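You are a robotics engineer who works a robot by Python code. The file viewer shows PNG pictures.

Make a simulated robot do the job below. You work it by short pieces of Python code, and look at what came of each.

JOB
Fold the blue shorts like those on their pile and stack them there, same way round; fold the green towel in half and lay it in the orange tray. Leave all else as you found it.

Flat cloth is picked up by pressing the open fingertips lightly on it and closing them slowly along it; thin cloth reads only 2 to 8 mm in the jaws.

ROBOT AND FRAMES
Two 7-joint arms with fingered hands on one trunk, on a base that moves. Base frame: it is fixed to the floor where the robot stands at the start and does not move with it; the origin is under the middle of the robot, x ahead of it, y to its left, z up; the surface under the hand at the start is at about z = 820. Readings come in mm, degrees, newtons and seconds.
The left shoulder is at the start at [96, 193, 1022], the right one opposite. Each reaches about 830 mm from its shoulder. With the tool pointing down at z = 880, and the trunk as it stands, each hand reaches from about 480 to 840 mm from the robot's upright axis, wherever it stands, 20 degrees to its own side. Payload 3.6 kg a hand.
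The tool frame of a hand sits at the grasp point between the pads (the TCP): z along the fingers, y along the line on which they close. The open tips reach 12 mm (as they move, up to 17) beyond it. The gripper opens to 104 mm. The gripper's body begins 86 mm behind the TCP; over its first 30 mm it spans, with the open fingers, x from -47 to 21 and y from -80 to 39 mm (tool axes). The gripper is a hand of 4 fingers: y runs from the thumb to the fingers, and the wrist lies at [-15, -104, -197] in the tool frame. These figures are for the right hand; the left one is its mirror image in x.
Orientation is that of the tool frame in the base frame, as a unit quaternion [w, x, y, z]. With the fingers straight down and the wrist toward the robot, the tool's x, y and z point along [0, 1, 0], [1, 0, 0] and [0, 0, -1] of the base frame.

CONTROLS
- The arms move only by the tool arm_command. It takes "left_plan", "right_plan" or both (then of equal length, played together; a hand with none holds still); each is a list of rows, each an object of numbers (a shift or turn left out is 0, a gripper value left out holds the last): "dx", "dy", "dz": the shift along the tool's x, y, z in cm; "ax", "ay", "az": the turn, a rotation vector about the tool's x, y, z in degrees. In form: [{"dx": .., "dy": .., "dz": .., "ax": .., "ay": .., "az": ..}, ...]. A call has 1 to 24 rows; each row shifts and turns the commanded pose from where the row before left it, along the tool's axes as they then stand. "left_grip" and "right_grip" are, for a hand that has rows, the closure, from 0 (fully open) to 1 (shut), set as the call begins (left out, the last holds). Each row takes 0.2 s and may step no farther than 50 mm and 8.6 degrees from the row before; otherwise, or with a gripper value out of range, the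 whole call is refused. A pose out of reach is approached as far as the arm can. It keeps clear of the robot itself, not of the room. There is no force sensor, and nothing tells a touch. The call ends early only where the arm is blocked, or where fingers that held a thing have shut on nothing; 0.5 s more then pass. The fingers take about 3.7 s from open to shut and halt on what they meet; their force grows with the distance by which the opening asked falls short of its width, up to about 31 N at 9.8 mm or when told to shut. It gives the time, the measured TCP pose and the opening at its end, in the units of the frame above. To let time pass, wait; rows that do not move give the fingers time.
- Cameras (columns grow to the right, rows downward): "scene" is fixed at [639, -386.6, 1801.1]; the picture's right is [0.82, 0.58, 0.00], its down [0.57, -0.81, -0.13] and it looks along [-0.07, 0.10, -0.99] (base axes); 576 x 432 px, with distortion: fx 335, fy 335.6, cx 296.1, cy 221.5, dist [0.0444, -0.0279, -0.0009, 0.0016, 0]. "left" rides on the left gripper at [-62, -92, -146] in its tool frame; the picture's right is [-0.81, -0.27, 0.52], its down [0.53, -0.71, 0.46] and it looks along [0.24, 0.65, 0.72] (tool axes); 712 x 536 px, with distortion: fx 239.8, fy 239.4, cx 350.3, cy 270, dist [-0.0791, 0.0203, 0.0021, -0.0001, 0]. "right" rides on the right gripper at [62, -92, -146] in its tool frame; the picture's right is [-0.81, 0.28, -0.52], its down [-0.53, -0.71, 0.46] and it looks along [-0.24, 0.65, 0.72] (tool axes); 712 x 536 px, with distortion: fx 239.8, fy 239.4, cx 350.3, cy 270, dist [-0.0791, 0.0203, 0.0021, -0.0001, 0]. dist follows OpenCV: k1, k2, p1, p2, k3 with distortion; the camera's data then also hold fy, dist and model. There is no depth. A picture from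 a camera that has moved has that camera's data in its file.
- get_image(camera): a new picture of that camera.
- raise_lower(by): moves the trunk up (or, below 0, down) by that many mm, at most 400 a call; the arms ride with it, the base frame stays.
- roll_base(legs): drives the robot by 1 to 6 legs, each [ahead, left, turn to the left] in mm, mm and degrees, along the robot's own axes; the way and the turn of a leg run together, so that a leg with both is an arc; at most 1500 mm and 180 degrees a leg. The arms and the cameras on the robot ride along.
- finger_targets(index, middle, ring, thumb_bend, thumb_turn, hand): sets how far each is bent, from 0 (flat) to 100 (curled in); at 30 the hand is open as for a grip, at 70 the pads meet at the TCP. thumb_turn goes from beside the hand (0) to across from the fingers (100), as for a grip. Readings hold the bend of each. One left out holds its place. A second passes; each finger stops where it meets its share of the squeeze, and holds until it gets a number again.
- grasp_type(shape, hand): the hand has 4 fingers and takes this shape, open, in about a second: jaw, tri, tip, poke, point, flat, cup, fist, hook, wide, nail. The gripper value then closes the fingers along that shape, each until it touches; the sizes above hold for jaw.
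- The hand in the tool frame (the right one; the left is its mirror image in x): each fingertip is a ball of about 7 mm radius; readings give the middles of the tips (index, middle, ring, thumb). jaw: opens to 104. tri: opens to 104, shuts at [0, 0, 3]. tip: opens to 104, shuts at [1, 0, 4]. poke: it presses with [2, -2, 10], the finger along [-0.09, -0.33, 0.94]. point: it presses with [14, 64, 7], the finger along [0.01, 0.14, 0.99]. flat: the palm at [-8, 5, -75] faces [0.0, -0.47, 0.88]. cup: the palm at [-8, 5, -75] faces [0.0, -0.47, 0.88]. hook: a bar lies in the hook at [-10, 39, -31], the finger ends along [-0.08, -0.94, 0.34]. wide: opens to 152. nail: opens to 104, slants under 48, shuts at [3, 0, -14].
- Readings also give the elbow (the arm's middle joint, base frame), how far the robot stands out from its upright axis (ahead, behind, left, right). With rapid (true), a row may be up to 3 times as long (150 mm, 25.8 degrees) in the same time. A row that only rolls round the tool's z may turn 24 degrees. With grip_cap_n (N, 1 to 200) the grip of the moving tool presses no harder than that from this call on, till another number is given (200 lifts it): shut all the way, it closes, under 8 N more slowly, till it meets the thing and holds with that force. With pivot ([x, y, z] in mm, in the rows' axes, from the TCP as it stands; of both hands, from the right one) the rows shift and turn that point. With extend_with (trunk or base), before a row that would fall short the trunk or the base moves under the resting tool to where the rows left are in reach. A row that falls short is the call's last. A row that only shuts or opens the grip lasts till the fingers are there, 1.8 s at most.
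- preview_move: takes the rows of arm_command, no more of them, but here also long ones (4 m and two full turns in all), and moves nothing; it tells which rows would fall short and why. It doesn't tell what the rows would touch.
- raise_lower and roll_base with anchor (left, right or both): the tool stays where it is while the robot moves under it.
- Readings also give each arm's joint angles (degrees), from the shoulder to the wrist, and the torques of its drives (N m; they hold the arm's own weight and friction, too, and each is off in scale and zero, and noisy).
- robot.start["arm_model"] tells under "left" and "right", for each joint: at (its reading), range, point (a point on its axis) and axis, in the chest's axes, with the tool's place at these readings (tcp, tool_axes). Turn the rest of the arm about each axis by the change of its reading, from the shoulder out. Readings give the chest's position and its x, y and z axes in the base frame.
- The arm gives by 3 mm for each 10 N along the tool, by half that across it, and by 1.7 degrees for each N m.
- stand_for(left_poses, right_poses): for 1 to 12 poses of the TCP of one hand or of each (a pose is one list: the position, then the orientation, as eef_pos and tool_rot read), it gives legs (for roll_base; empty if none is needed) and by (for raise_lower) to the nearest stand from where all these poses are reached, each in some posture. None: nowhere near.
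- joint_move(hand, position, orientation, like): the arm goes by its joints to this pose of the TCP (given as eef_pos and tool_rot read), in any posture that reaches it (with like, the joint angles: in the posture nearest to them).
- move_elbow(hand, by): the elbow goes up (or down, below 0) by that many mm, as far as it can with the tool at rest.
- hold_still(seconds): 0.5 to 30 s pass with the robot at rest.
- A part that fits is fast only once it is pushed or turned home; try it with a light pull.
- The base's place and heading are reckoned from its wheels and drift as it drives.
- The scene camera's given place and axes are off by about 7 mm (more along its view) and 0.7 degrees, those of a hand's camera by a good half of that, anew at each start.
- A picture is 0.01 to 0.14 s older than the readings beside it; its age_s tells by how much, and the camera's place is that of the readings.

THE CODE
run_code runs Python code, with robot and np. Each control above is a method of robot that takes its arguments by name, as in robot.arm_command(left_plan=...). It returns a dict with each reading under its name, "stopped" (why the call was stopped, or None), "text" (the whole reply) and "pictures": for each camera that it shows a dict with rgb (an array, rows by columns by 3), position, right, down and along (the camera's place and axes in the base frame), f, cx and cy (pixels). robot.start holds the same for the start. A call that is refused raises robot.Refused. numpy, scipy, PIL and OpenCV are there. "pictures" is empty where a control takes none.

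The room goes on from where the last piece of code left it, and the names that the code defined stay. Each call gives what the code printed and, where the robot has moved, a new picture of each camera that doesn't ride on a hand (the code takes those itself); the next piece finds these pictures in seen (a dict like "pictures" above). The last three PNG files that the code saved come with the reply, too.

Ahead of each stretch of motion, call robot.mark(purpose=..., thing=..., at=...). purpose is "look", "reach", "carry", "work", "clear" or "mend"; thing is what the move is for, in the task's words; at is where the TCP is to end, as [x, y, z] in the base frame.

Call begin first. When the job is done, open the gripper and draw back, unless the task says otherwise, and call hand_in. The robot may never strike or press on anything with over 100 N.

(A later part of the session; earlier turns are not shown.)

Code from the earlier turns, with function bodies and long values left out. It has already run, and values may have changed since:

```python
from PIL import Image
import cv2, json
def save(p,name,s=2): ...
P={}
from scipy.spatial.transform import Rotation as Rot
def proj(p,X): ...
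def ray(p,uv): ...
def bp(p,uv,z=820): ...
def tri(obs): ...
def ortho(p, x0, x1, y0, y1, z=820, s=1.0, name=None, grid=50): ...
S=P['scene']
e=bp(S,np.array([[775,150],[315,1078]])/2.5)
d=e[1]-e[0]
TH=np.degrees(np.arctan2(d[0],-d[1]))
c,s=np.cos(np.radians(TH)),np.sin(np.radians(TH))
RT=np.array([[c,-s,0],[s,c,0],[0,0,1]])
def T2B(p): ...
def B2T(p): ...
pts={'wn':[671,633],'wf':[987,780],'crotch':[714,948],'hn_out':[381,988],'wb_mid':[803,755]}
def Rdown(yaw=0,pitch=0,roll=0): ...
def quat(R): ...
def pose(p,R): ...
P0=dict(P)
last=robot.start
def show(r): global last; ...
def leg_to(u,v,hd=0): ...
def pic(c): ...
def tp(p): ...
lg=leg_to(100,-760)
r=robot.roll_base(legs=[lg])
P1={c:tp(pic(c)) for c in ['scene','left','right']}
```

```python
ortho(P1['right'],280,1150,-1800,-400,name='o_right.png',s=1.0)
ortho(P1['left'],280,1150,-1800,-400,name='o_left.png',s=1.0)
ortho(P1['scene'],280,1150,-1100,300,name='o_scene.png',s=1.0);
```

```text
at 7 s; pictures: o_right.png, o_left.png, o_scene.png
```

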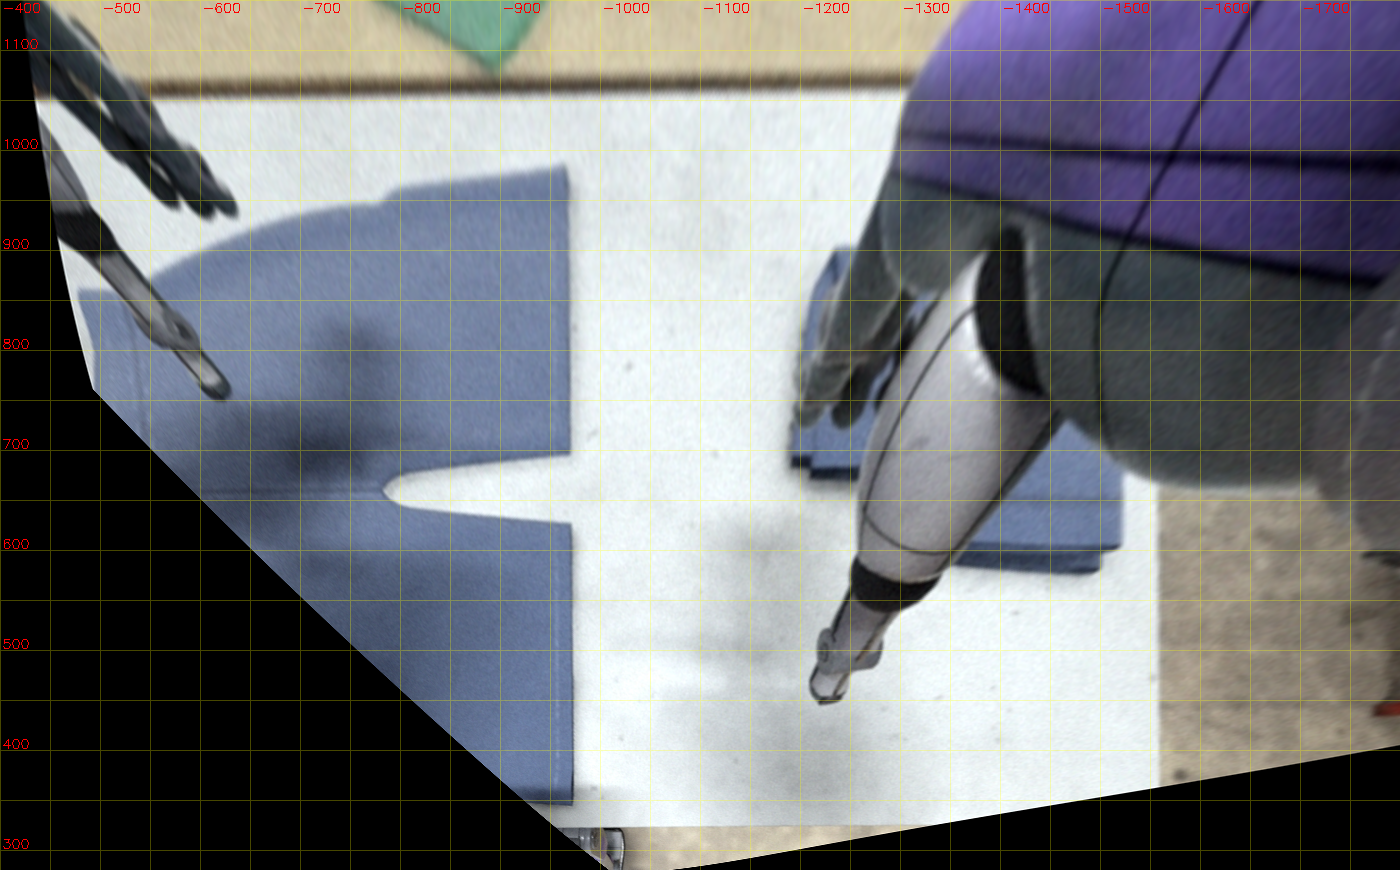

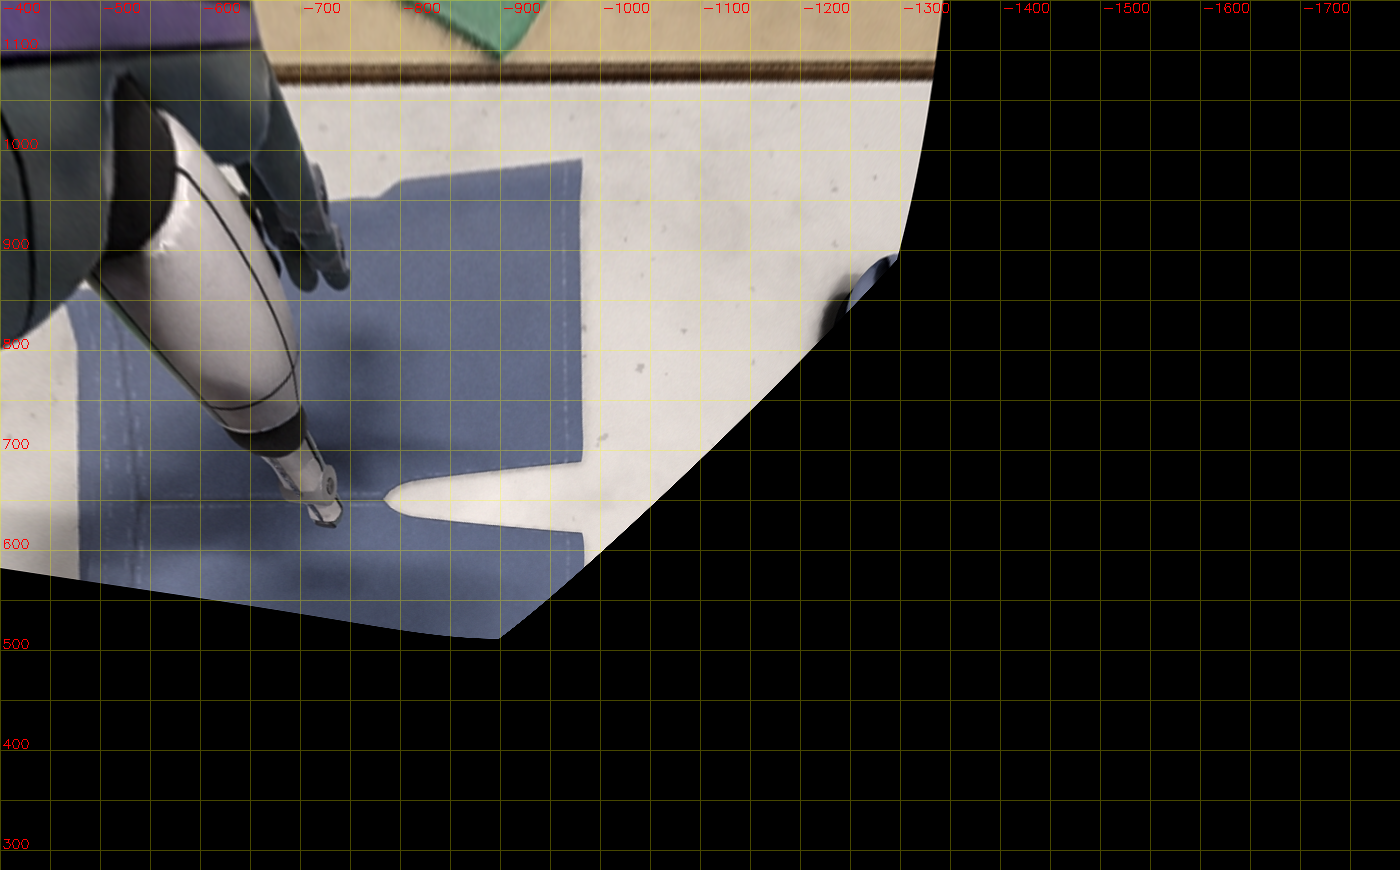

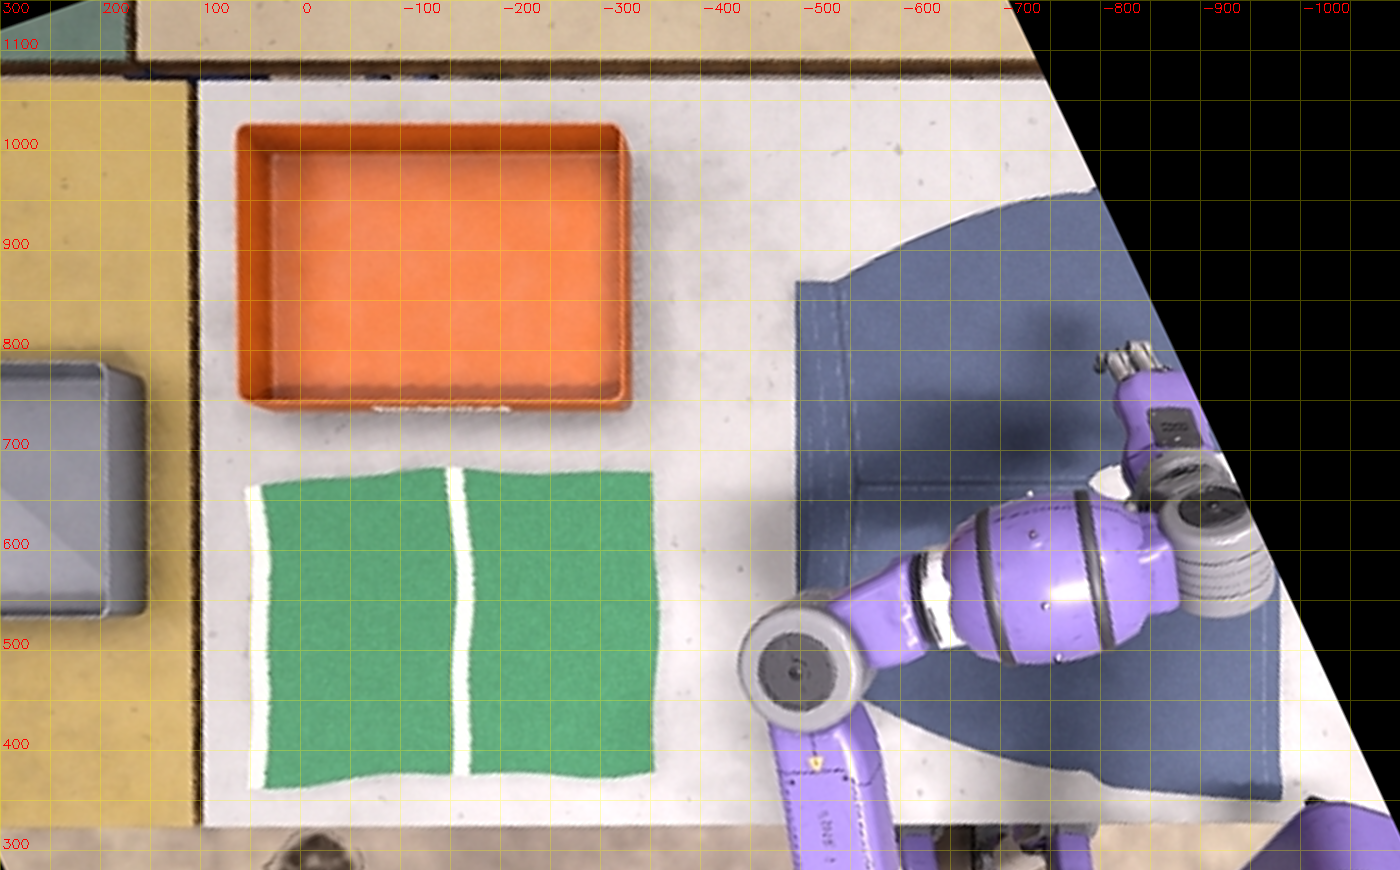

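```python
from scipy.spatial.transform import Slerp
R0=np.array([[0,1,0],[1,0,0],[0,0,-1]],float).T
def Rd(yaw=0,pitch=0,roll=0):
    # table frame. yaw about vertical first; pitch>0 fingers lean to +u ; roll>0 fingers lean to +v
    return Rot.from_euler('y',-pitch,degrees=True).as_matrix()@Rot.from_euler('x',roll,degrees=True).as_matrix()@Rot.from_euler('z',yaw,degrees=True).as_matrix()@R0
def cur(h,r=None):
    r=r or last
    q=r[h+'_tool_rot']; return B2T(r[h+'_eef_pos']), RT.T@Rot.from_quat([q[1],q[2],q[3],q[0]]).as_matrix()
def rows_from(p0,Ra,poses):
    rows=[];p=np.array(p0,float);R=Ra
    for pn,Rn in poses:
        d=R.T@(np.array(pn,float)-p)/10; a=Rot.from_matrix(R.T@Rn).as_rotvec(degrees=True)
        rows.append(dict(dx=float(d[0]),dy=float(d[1]),dz=float(d[2]),ax=float(a[0]),ay=float(a[1]),az=float(a[2])))
        p=np.array(pn,float);R=Rn
    return rows
def line(p0,Ra,p1,Rb,n,ease=False):
    sl=Slerp([0,1],Rot.from_matrix([Ra,Rb])); out=[]
    for i in range(1,n+1):
        t=i/n
        if ease: t=0.5*t+0.5*(3*t*t-2*t**3)
        out.append((np.array(p0)*(1-t)+np.array(p1)*t,sl(t).as_matrix()))
    return out
def nrows(p0,Ra,p1,Rb,step=40,ang=7.5):
    return int(max(1,np.ceil(np.linalg.norm(np.array(p1)-p0)/step),np.ceil(np.degrees(Rot.from_matrix(Ra.T@Rb).magnitude())/ang)))
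# camera in tool frame
CT={}
for h in ['left','right']:
    p,R=cur(h); q=P1[h]
    CT[h]=dict(position=R.T@(q['position']-p),right=R.T@q['right'],down=R.T@q['down'],along=R.T@q['along'])
def simcam(h,p,R):
    q=dict(P1[h]); q['position']=np.array(p)+R@CT[h]['position']
    for k in ['right','down','along']: q[k]=R@CT[h][k]
    return q
pile=np.array([[580,-1190,850],[580,-1520,850],[900,-1520,850],[900,-1190,850]],float)
ims=[]
for pp,R in [([560,-1340,1020],Rd(-65)),([600,-1370,1010],Rd(-60)),([600,-1330,1010],Rd(-50,0,-15)),([640,-1380,1000],Rd(-35,0,-20))]:
    q=simcam('right',pp,R); im=P1['right']['rgb'].copy()
    uv=proj(q,pile); cv2.polylines(im,[uv.astype(np.int32)],True,(255,0,0),2); ims.append(im)
    p0,Ra=cur('right'); n=nrows(p0,Ra,pp,R)
    print(q['position'].round(),n,robot.preview_move(right_plan=rows_from(p0,Ra,line(p0,Ra,pp,R,n)))['text'])
Image.fromarray(np.vstack([np.hstack(ims[:2]),np.hstack(ims[2:])])).save('sim.png')
```

```text
[  577. -1230.  1166.] 9 every row is in reach
right fingertips at the last pose, as now bent (base frame): [[827.0, -1263.0, 1017.0], [814.0, -1274.0, 1016.0], [800.0, -1284.0, 1020.0], [755.0, -1171.0, 1018.0]]
[  608. -1259.  1156.] 9 every row is in reach
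right fingertips at the last pose, as now bent (base frame): [[876.0, -1282.0, 1007.0], [863.0, -1294.0, 1006.0], [850.0, -1305.0, 1010.0], [795.0, -1197.0, 1008.0]]
[  588. -1185.  1122.] 8 every row is in reach
right fingertips at the last pose, as now bent (base frame): [[875.0, -1234.0, 1018.0], [865.0, -1248.0, 1020.0], [854.0, -1259.0, 1026.0], [781.0, -1167.0, 996.0]]
code6:39: RuntimeWarning: invalid value encountered in cast
  uv=proj(q,pile); cv2.polylines(im,[uv.astype(np.int32)],True,(255,0,0),2); ims.append(im)
[  600. -1232.  1101.] 8 every row is in reach
right fingertips at the last pose, as now bent (base frame): [[930.0, -1262.0, 1007.0], [923.0, -1278.0, 1011.0], [916.0, -1291.0, 1020.0], [821.0, -1222.0, 987.0]]
at 7 s; pictures: scene, sim.png
```

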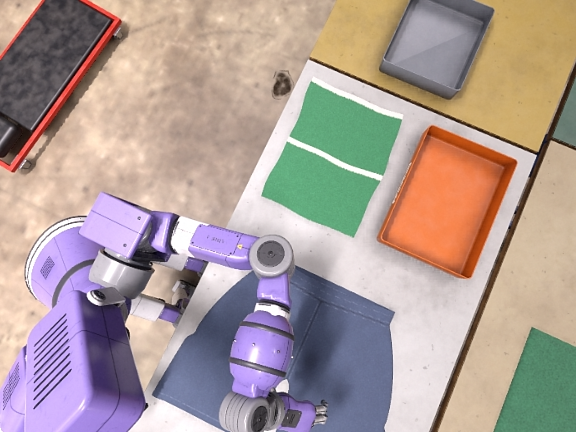

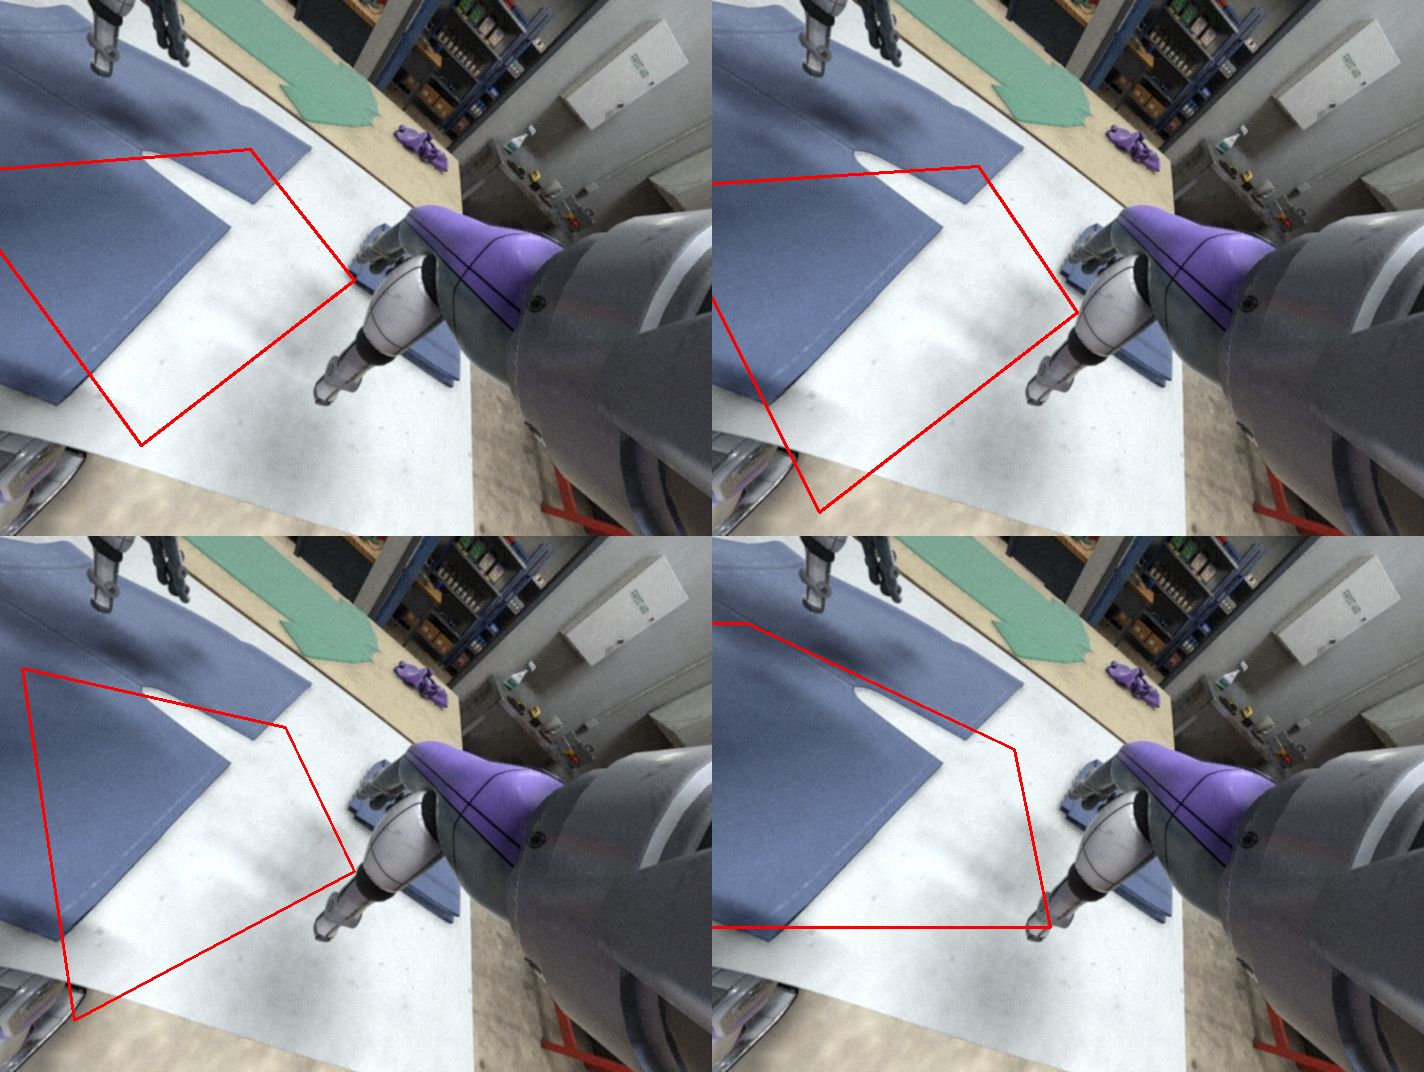

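```python
pp,R=np.array([540,-1330,1015.]),Rd(-50,0,-10)
q=simcam('right',pp,R); print(q['position'],proj(q,pile))
p0,Ra=cur('right'); n=nrows(p0,Ra,pp,R,35,7)
def mark(purpose,thing,p): robot.mark(purpose=purpose,thing=thing,at=[float(x) for x in T2B(p)])
mark('look','pile of shorts',pp)
r=robot.arm_command(right_plan=rows_from(p0,Ra,line(p0,Ra,pp,R,n))); show(r); print(r['text'][:300], r['pictures'].keys())
PP=tp(pic('right')); save(PP,'right.png',2)
ortho(PP,500,980,-1600,-1100,z=845,s=2.2,name='o_right.png',grid=50);
```

```text
[  528.18298002 -1195.39376938  1139.11140446] [[ 92.1707945  387.61501031]
 [349.02037414 300.40436619]
 [283.55030148 167.47233027]
 [ 42.52626919 112.53620971]]
t 9.3 stopped None
left [ 683.5 -779.2  953.7] [0.0, 0.638, 0.77, 0.0] w 103.8 j [132.3, 16.4, -73.2, 94.6, 60.3, -98.4, 71.4] tq [15.88, 0.86, 6.25, 0.29, -0.59, 0.27, 0.05] elb [ 501. -502. 1059.]
right [  540.1 -1330.1  1015.1] [0.081, 0.903, 0.421, -0.021] w 103.8 j [52.3, 131.6, -20.3, 103.1, 87.4, -59.2, 60.2] tq [5.38, 9.28, 4.28, -3.82, -0.5, 0.29, 0.13] elb [  176. -1191.  1221.]
base [ 104.5 -759.9] 0.28 chest [ 182. -759. 1034.] [-249.0, 287.0] [660.0, 290.0, 320.0, 650.0]
t: 9.3
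left_eef_pos: [810.9, -645.6, 953.7]
left_tool_rot: [0.0, 0.638, 0.77, 0.0]
left_gripper_width: 103.8
left_shape: jaw
left_bend: [30.0, 30.0, 30.0, 30.0, 97.0]
left_fingertips: [[-6.6, 58.3, 3.1], [11.1, 58.7, 4.6], [27.4, 60.5, 0.6], [0.0, -58.6, 1.8]]
left_joint angles: [132.3, 16.4, -73.2, dict_keys([])
at 9 s; pictures: scene, right.png, o_right.png
```

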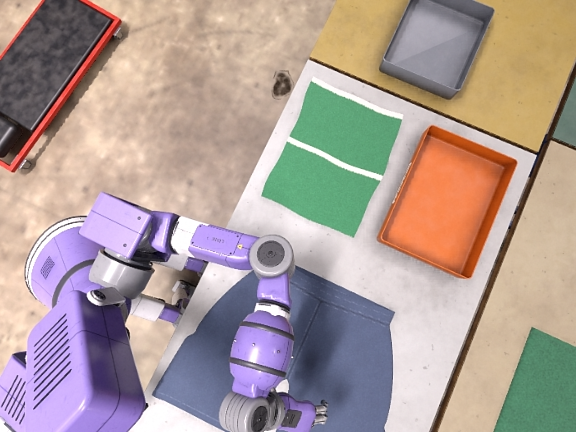

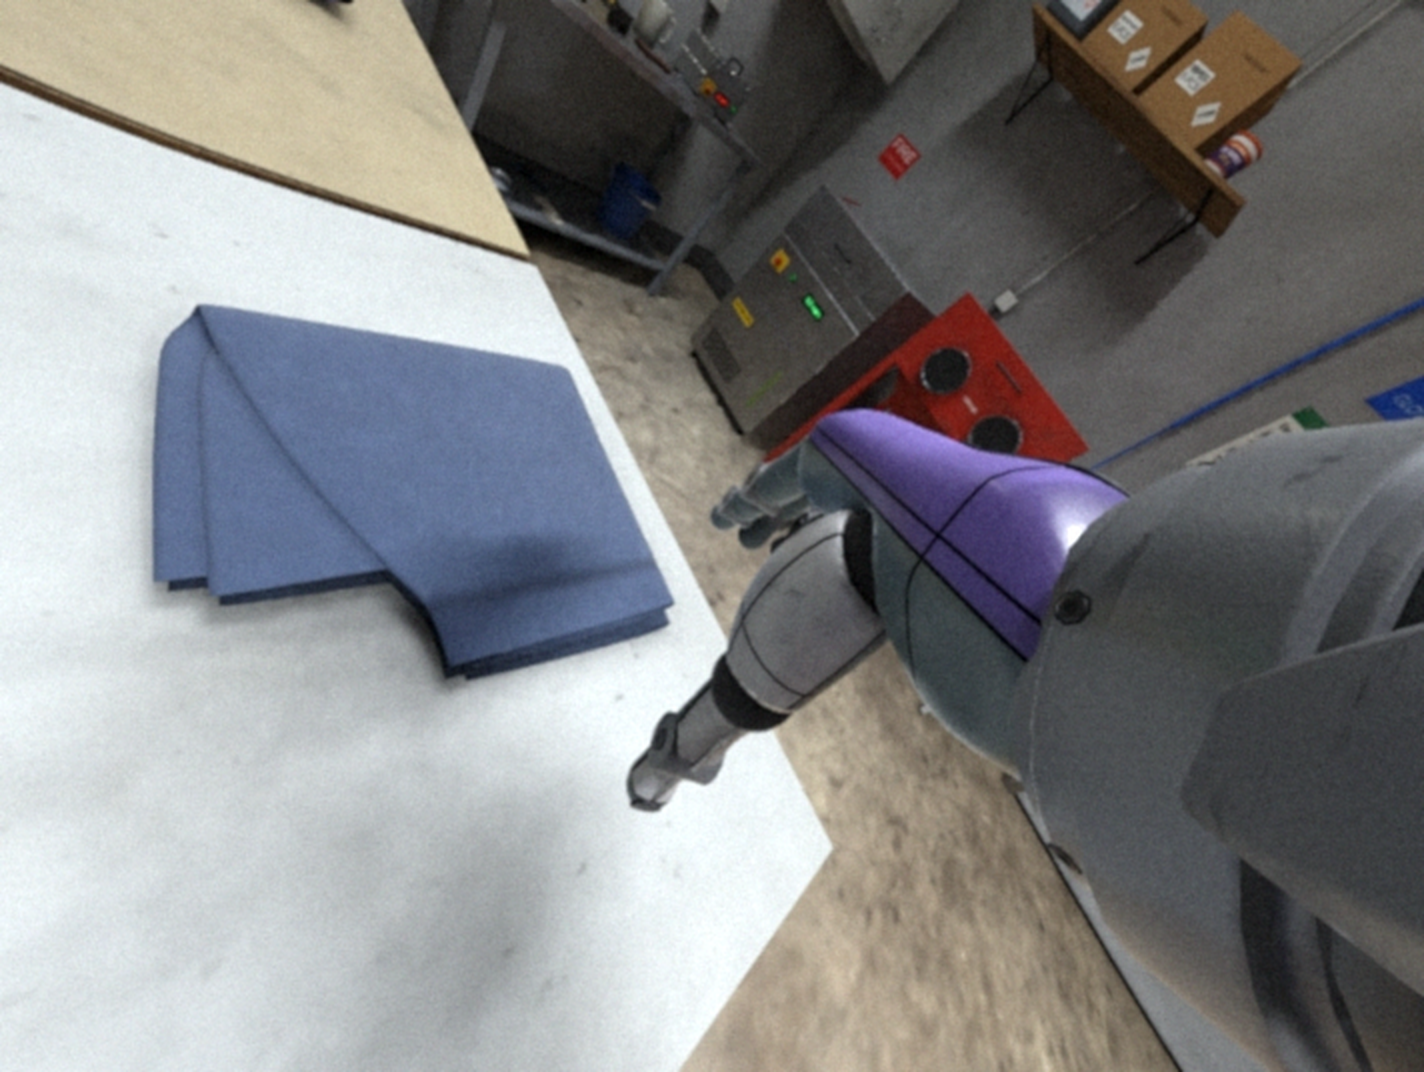

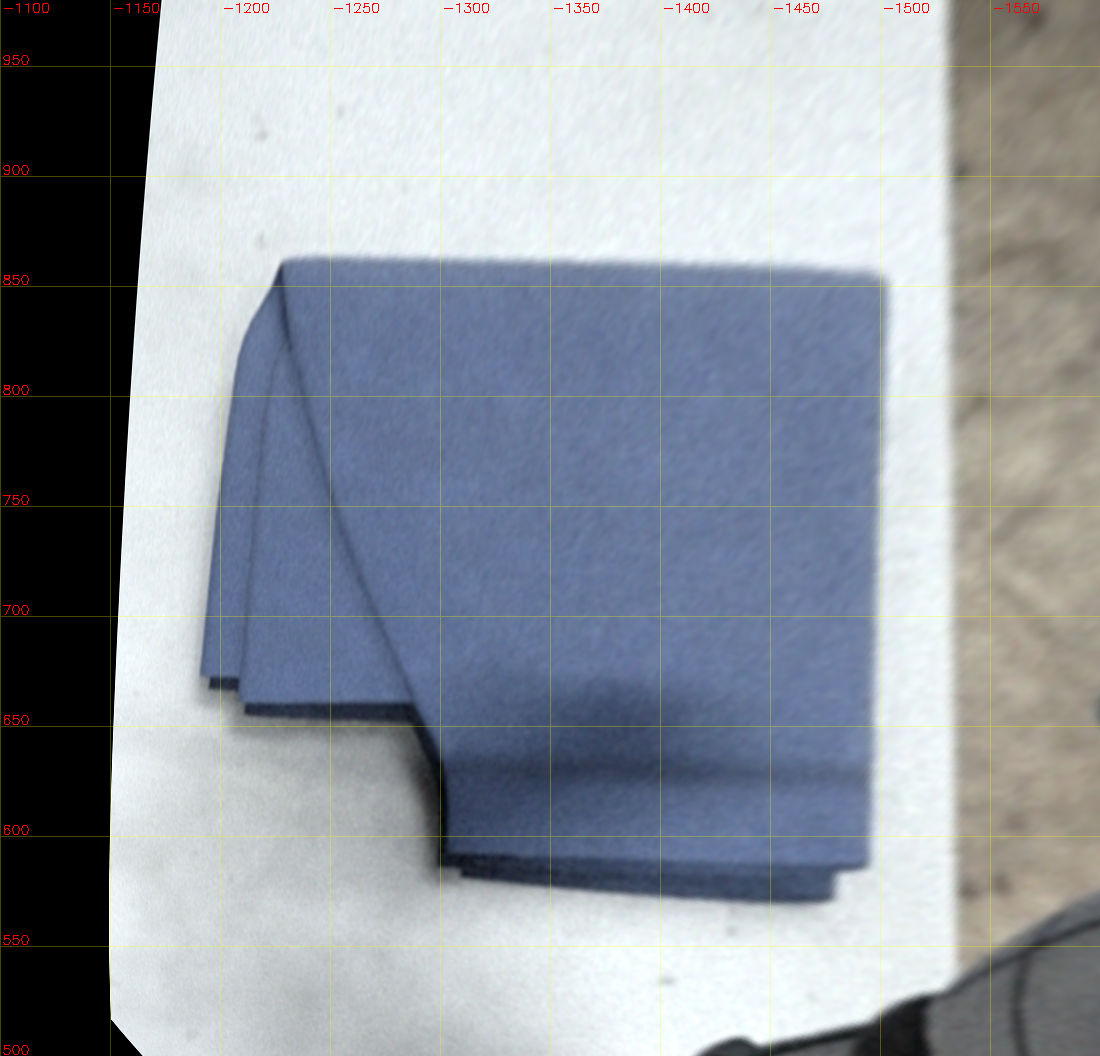

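```python
def avgpic(c,n=6):
    ps=[pic(c) for _ in range(n)]; q=tp(ps[0]); q['rgb']=np.mean([p['rgb'].astype(float) for p in ps],0).round().astype(np.uint8); return q
PP=avgpic('right',8)
def crop(p,x0,y0,x1,y1,s,name,gam=1.0,grid=10):
    im=p['rgb'][y0:y1,x0:x1].astype(float)/255
    im=(im**gam*255).astype(np.uint8)
    im=cv2.resize(im,None,fx=s,fy=s,interpolation=cv2.INTER_CUBIC)
    if grid:
        for x in range((x0//grid+1)*grid,x1,grid):
            c=int((x-x0+0.5)*s); cv2.line(im,(c,0),(c,6),(255,0,0),1)
            if x%(2*grid)==0: cv2.putText(im,str(x),(c-12,18),0,0.4,(255,0,0),1)
        for y in range((y0//grid+1)*grid,y1,grid):
            c=int((y-y0+0.5)*s); cv2.line(im,(0,c),(6,c),(255,0,0),1)
            if y%(2*grid)==0: cv2.putText(im,str(y),(8,c+4),0,0.4,(255,0,0),1)
    if name: Image.fromarray(im).save(name)
    return im
crop(PP,60,140,360,360,5,'c1.png',0.7)
crop(P1['right'],330,210,480,400,6,'c2.png',0.7)
crop(P1['left'],640,0,712,80,10,'c3.png',0.6);
```

```text
at 9 s; pictures: c1.png, c2.png, c3.png
```

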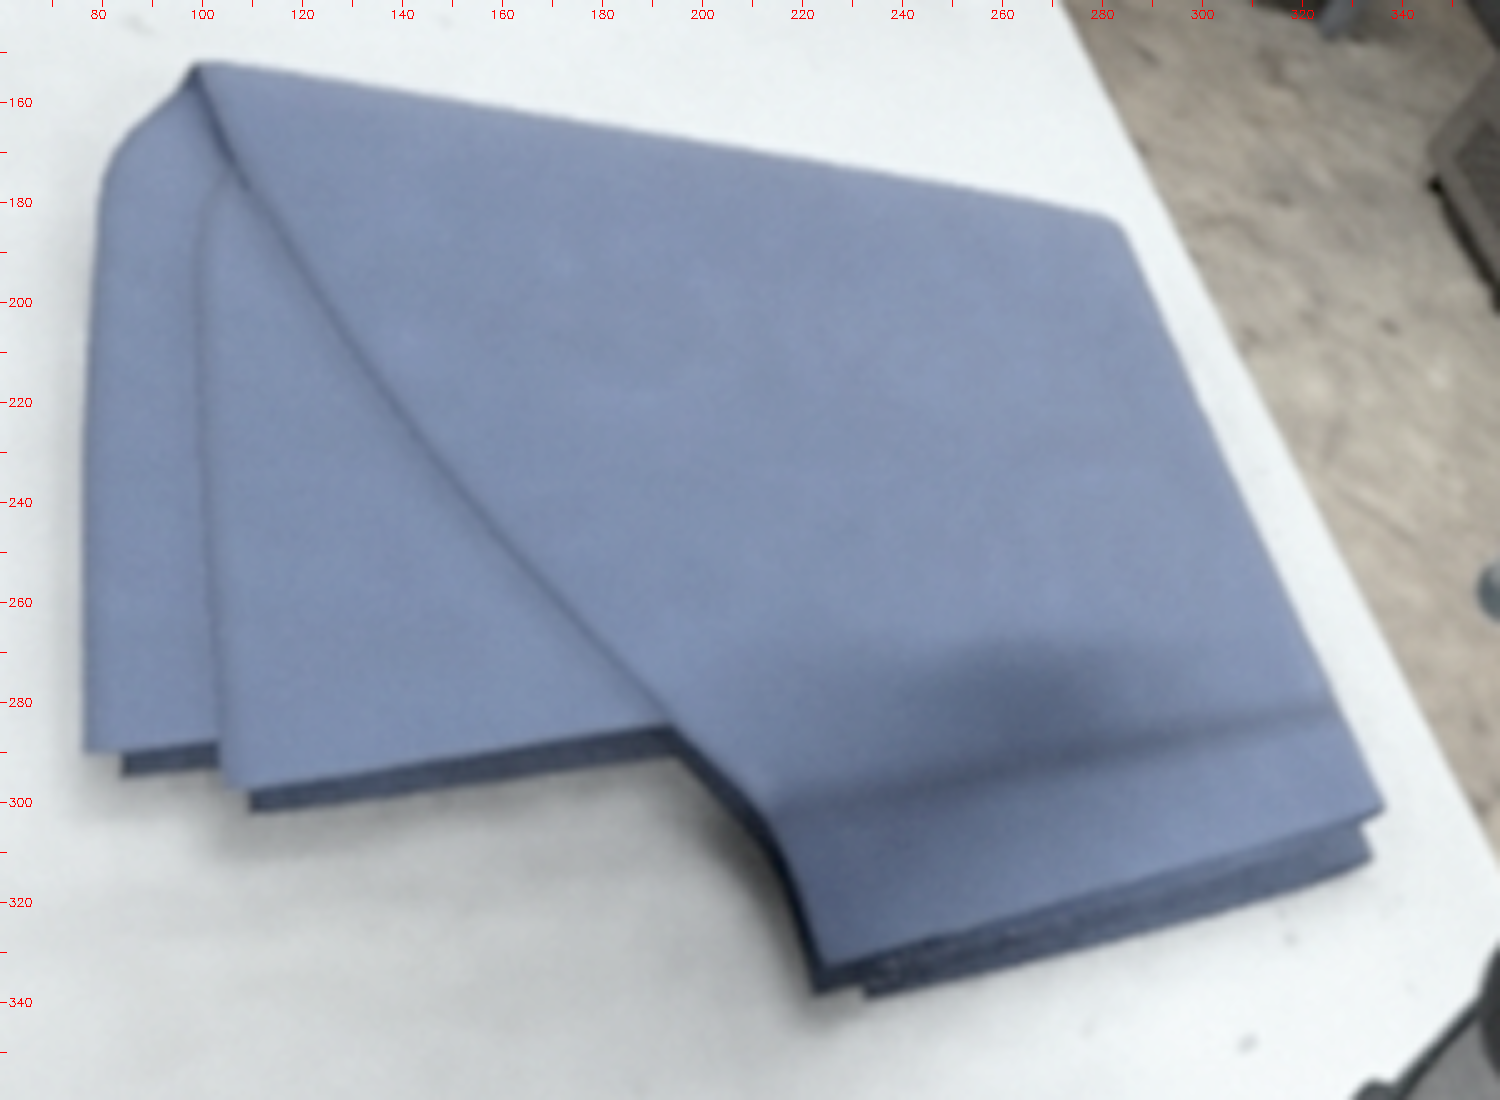

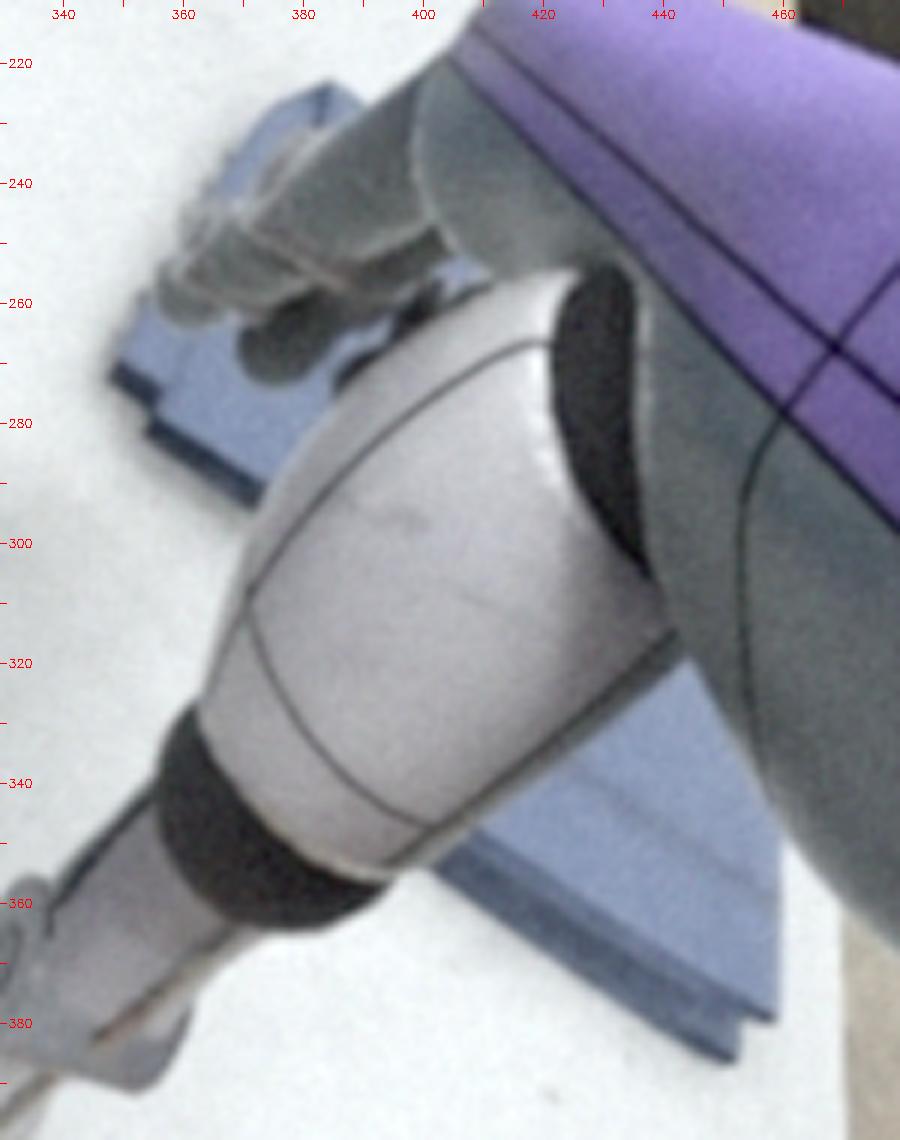

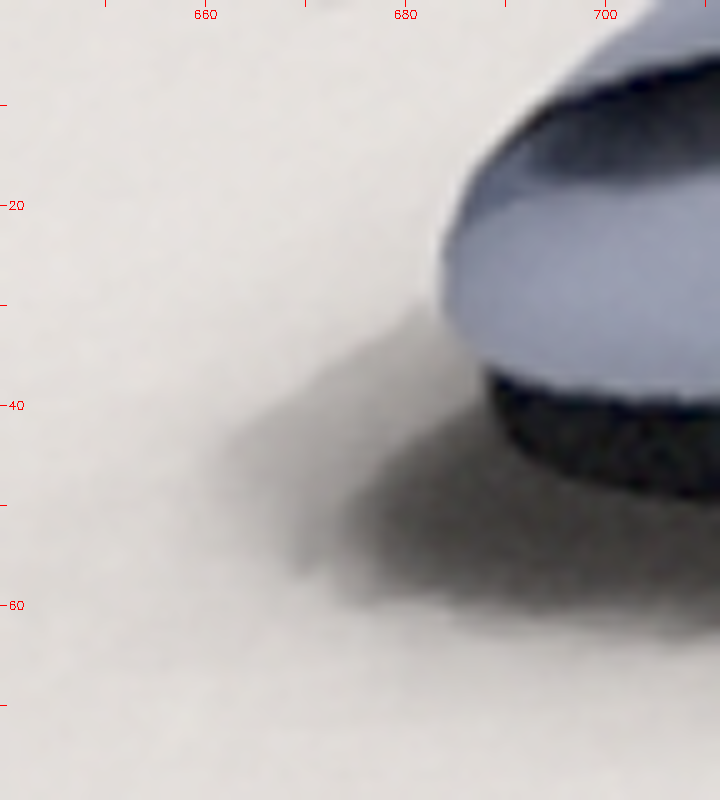

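```python
pr=P1['right']
for nm,a,b in [('top waist R',(336,301.5),(458.5,379.7)),('bot waist R',(334,311.3),(452,386.5)),('hem up L',(105,297.3),(356,277.5)),('hem up L low',(109.5,302),(353.8,281.5)),('hem low L',(76.5,290),(348.7,268.8)),('hem low L low',(84,294.7),(347.5,273)),('far L',(99,152.5),(384,223)),('speck',(309,348.3),(421.6,392.2))]:
    X,e=tri([(PP,a),(pr,b)]); print(nm,X.round(1),e)
crop(P1['right'],0,100,330,420,4,'c1.png',1.0)
crop(P1['left'],380,110,712,420,4,'c2.png',1.0)
crop(P1['right'],230,130,480,480,4,'c3.png',2.5);
```

```text
top waist R [  586.1 -1487.8   847. ] [array([-1.2,  0.1]), array([1. , 0.6])]
bot waist R [  573.8 -1487.4   832. ] [array([-1.3,  0.1]), array([1.1, 0.7])]
hem up L [  666.2 -1206.4   839.5] [array([-3.6, -1.5]), array([0.5, 1.6])]
hem up L low [  665.8 -1209.7   826.7] [array([-3.2, -1.3]), array([0.5, 1.4])]
hem low L [  682.5 -1188.6   830.7] [array([-3.4, -1.5]), array([0.4, 1.3])]
hem low L low [  681.4 -1193.    819.7] [array([-3. , -1.3]), array([0.3, 1.2])]
far L [  875.9 -1228.    833.6] [array([-1.9, -2. ]), array([0., 1.])]
speck [  535.7 -1415.4   823.1] [array([-1.5,  0. ]), array([1.1, 0.9])]
at 9 s; pictures: c1.png, c2.png, c3.png
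```

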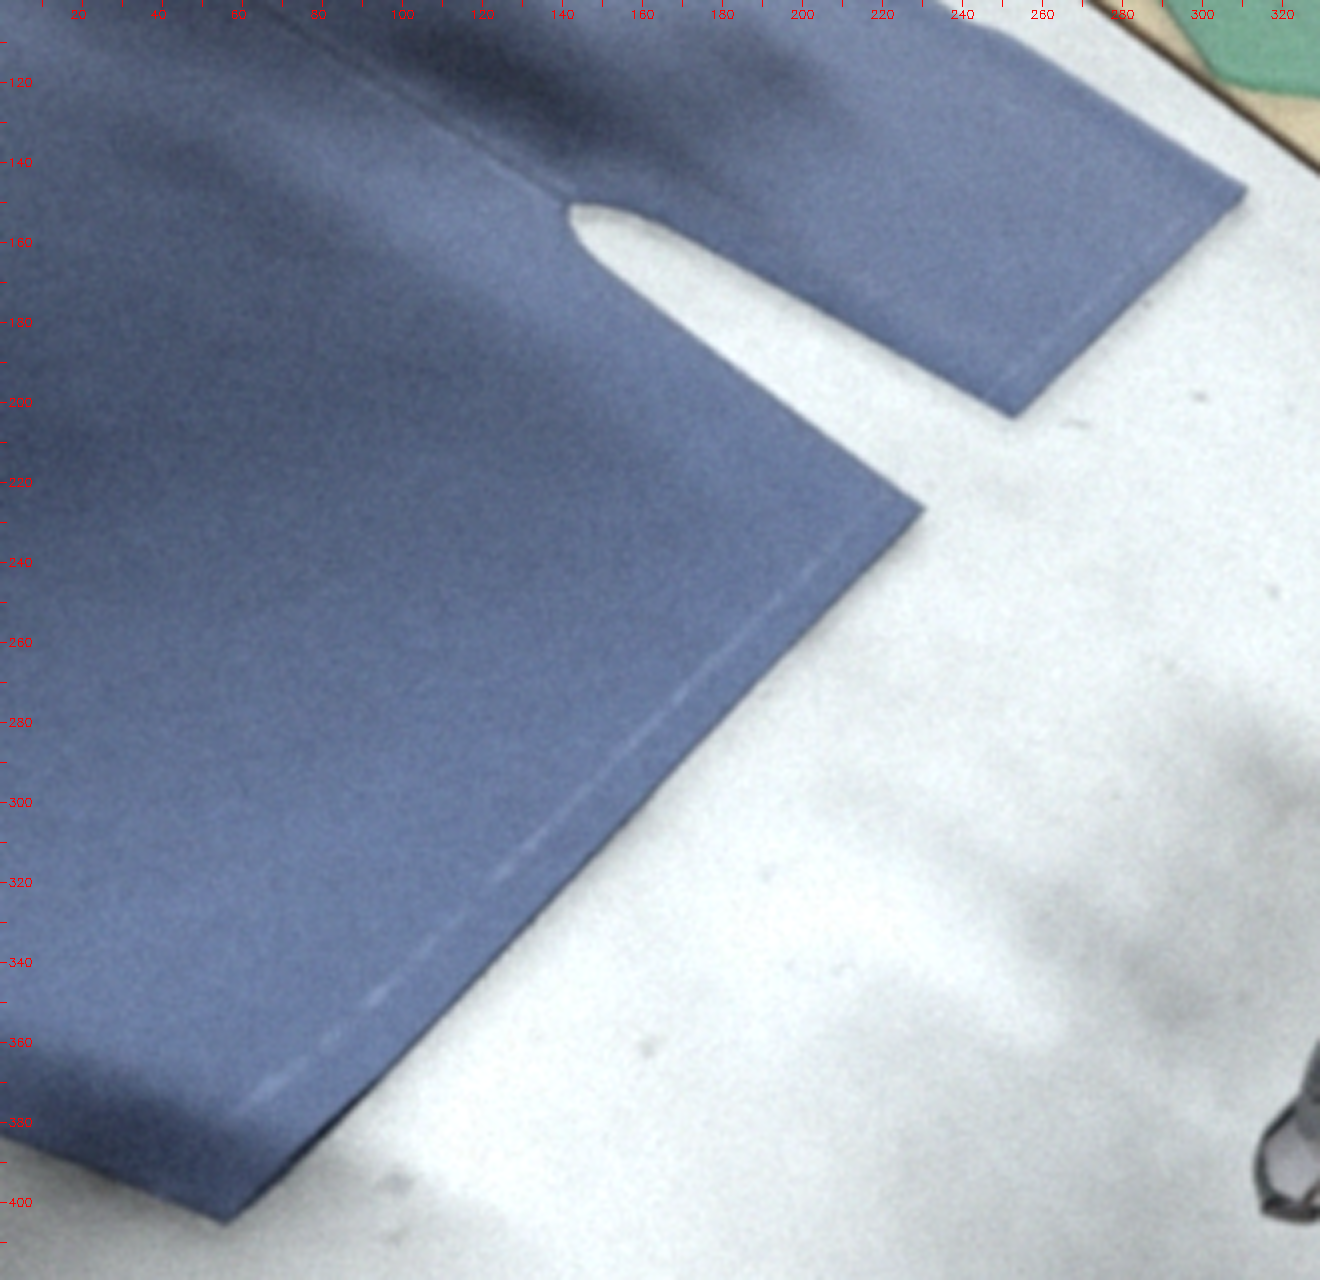

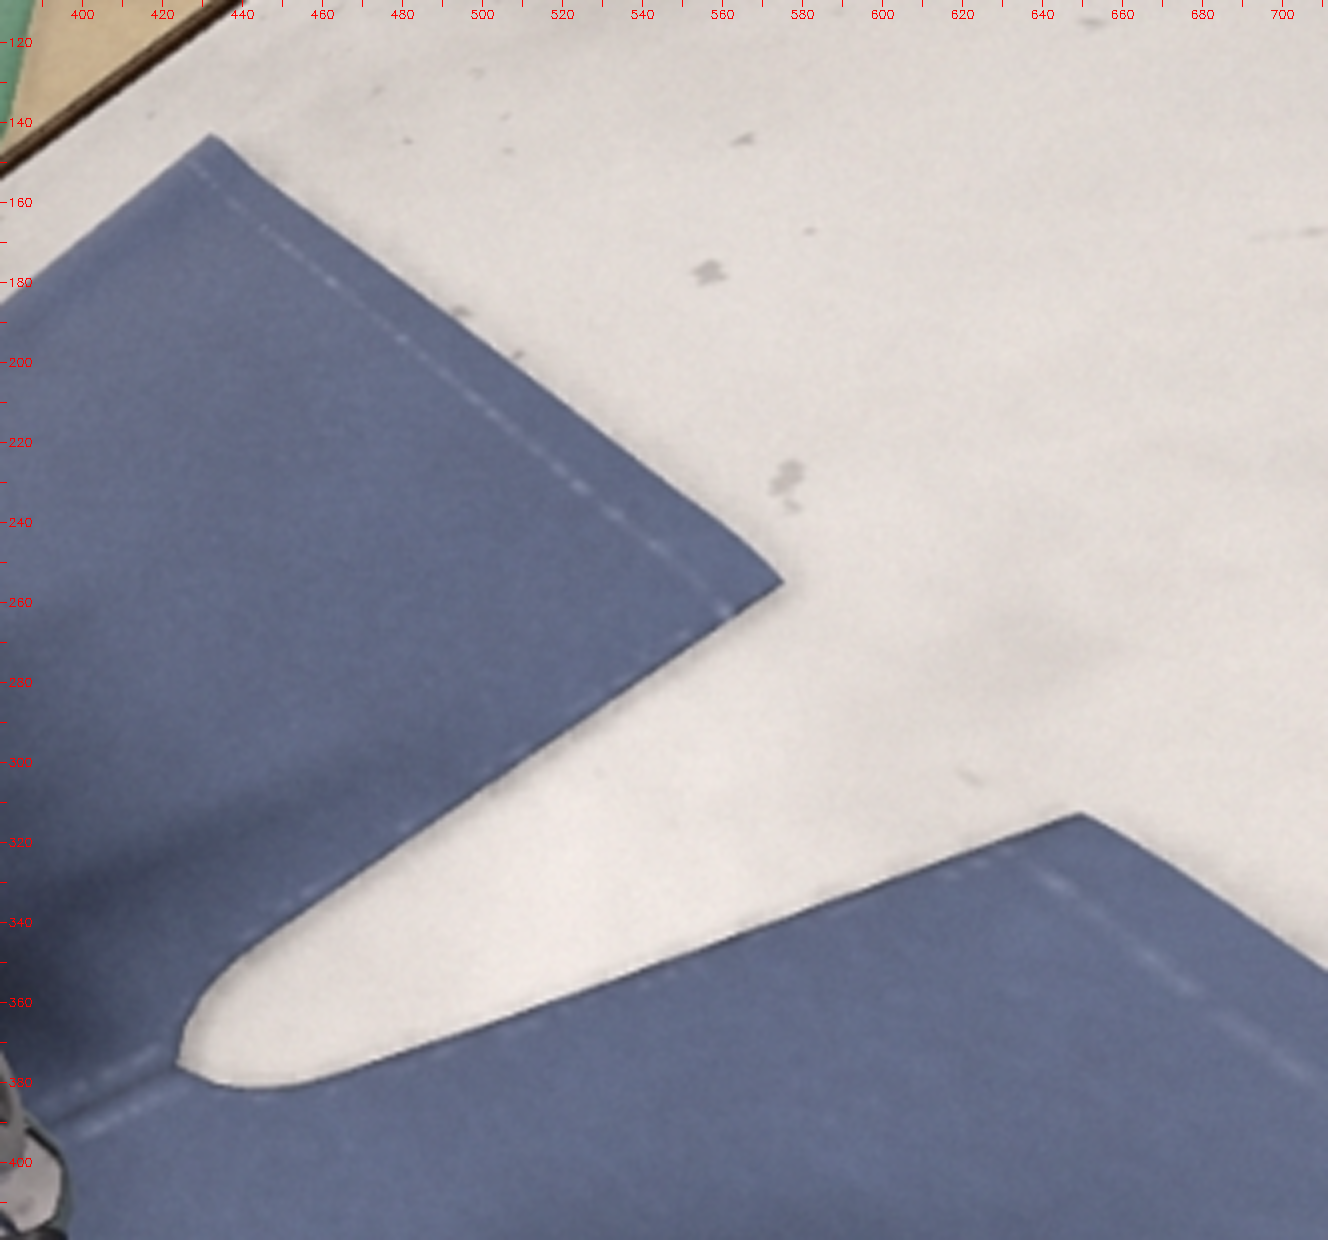

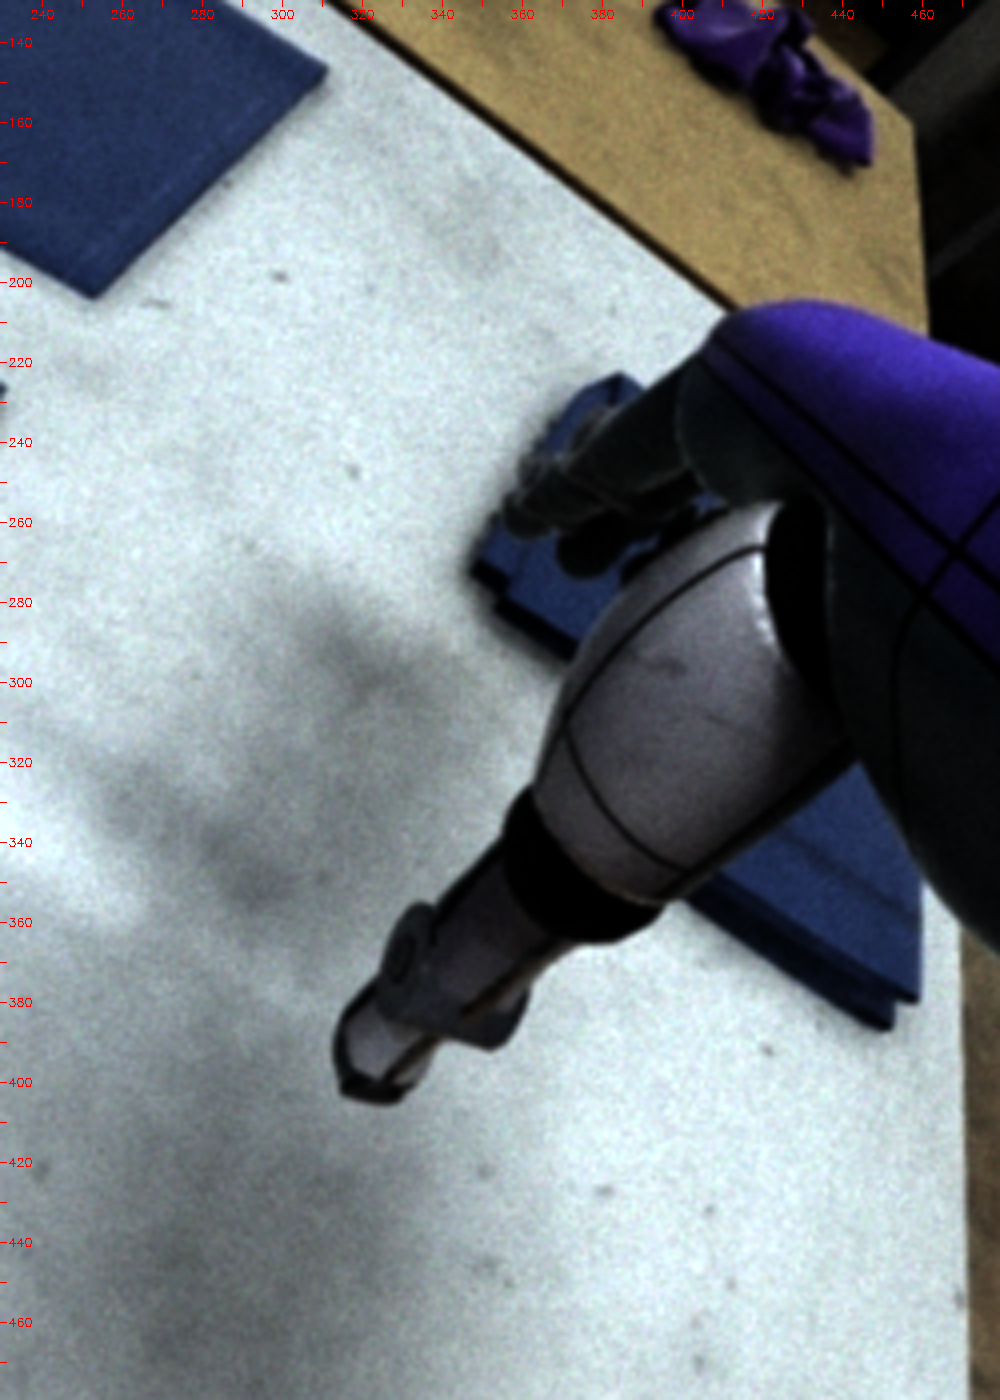

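```python
P0t={c:tp(P0[c]) for c in P0}
SC=avgpic('scene',6)
crop(P0t['left'],270,70,520,400,4,'c1.png')
crop(P0t['right'],70,0,380,300,4,'c2.png')
a=crop(P0t['scene'],140,110,530,432,4,'c3.png');
```

```text
at 9 s; pictures: c1.png, c2.png, c3.png
```

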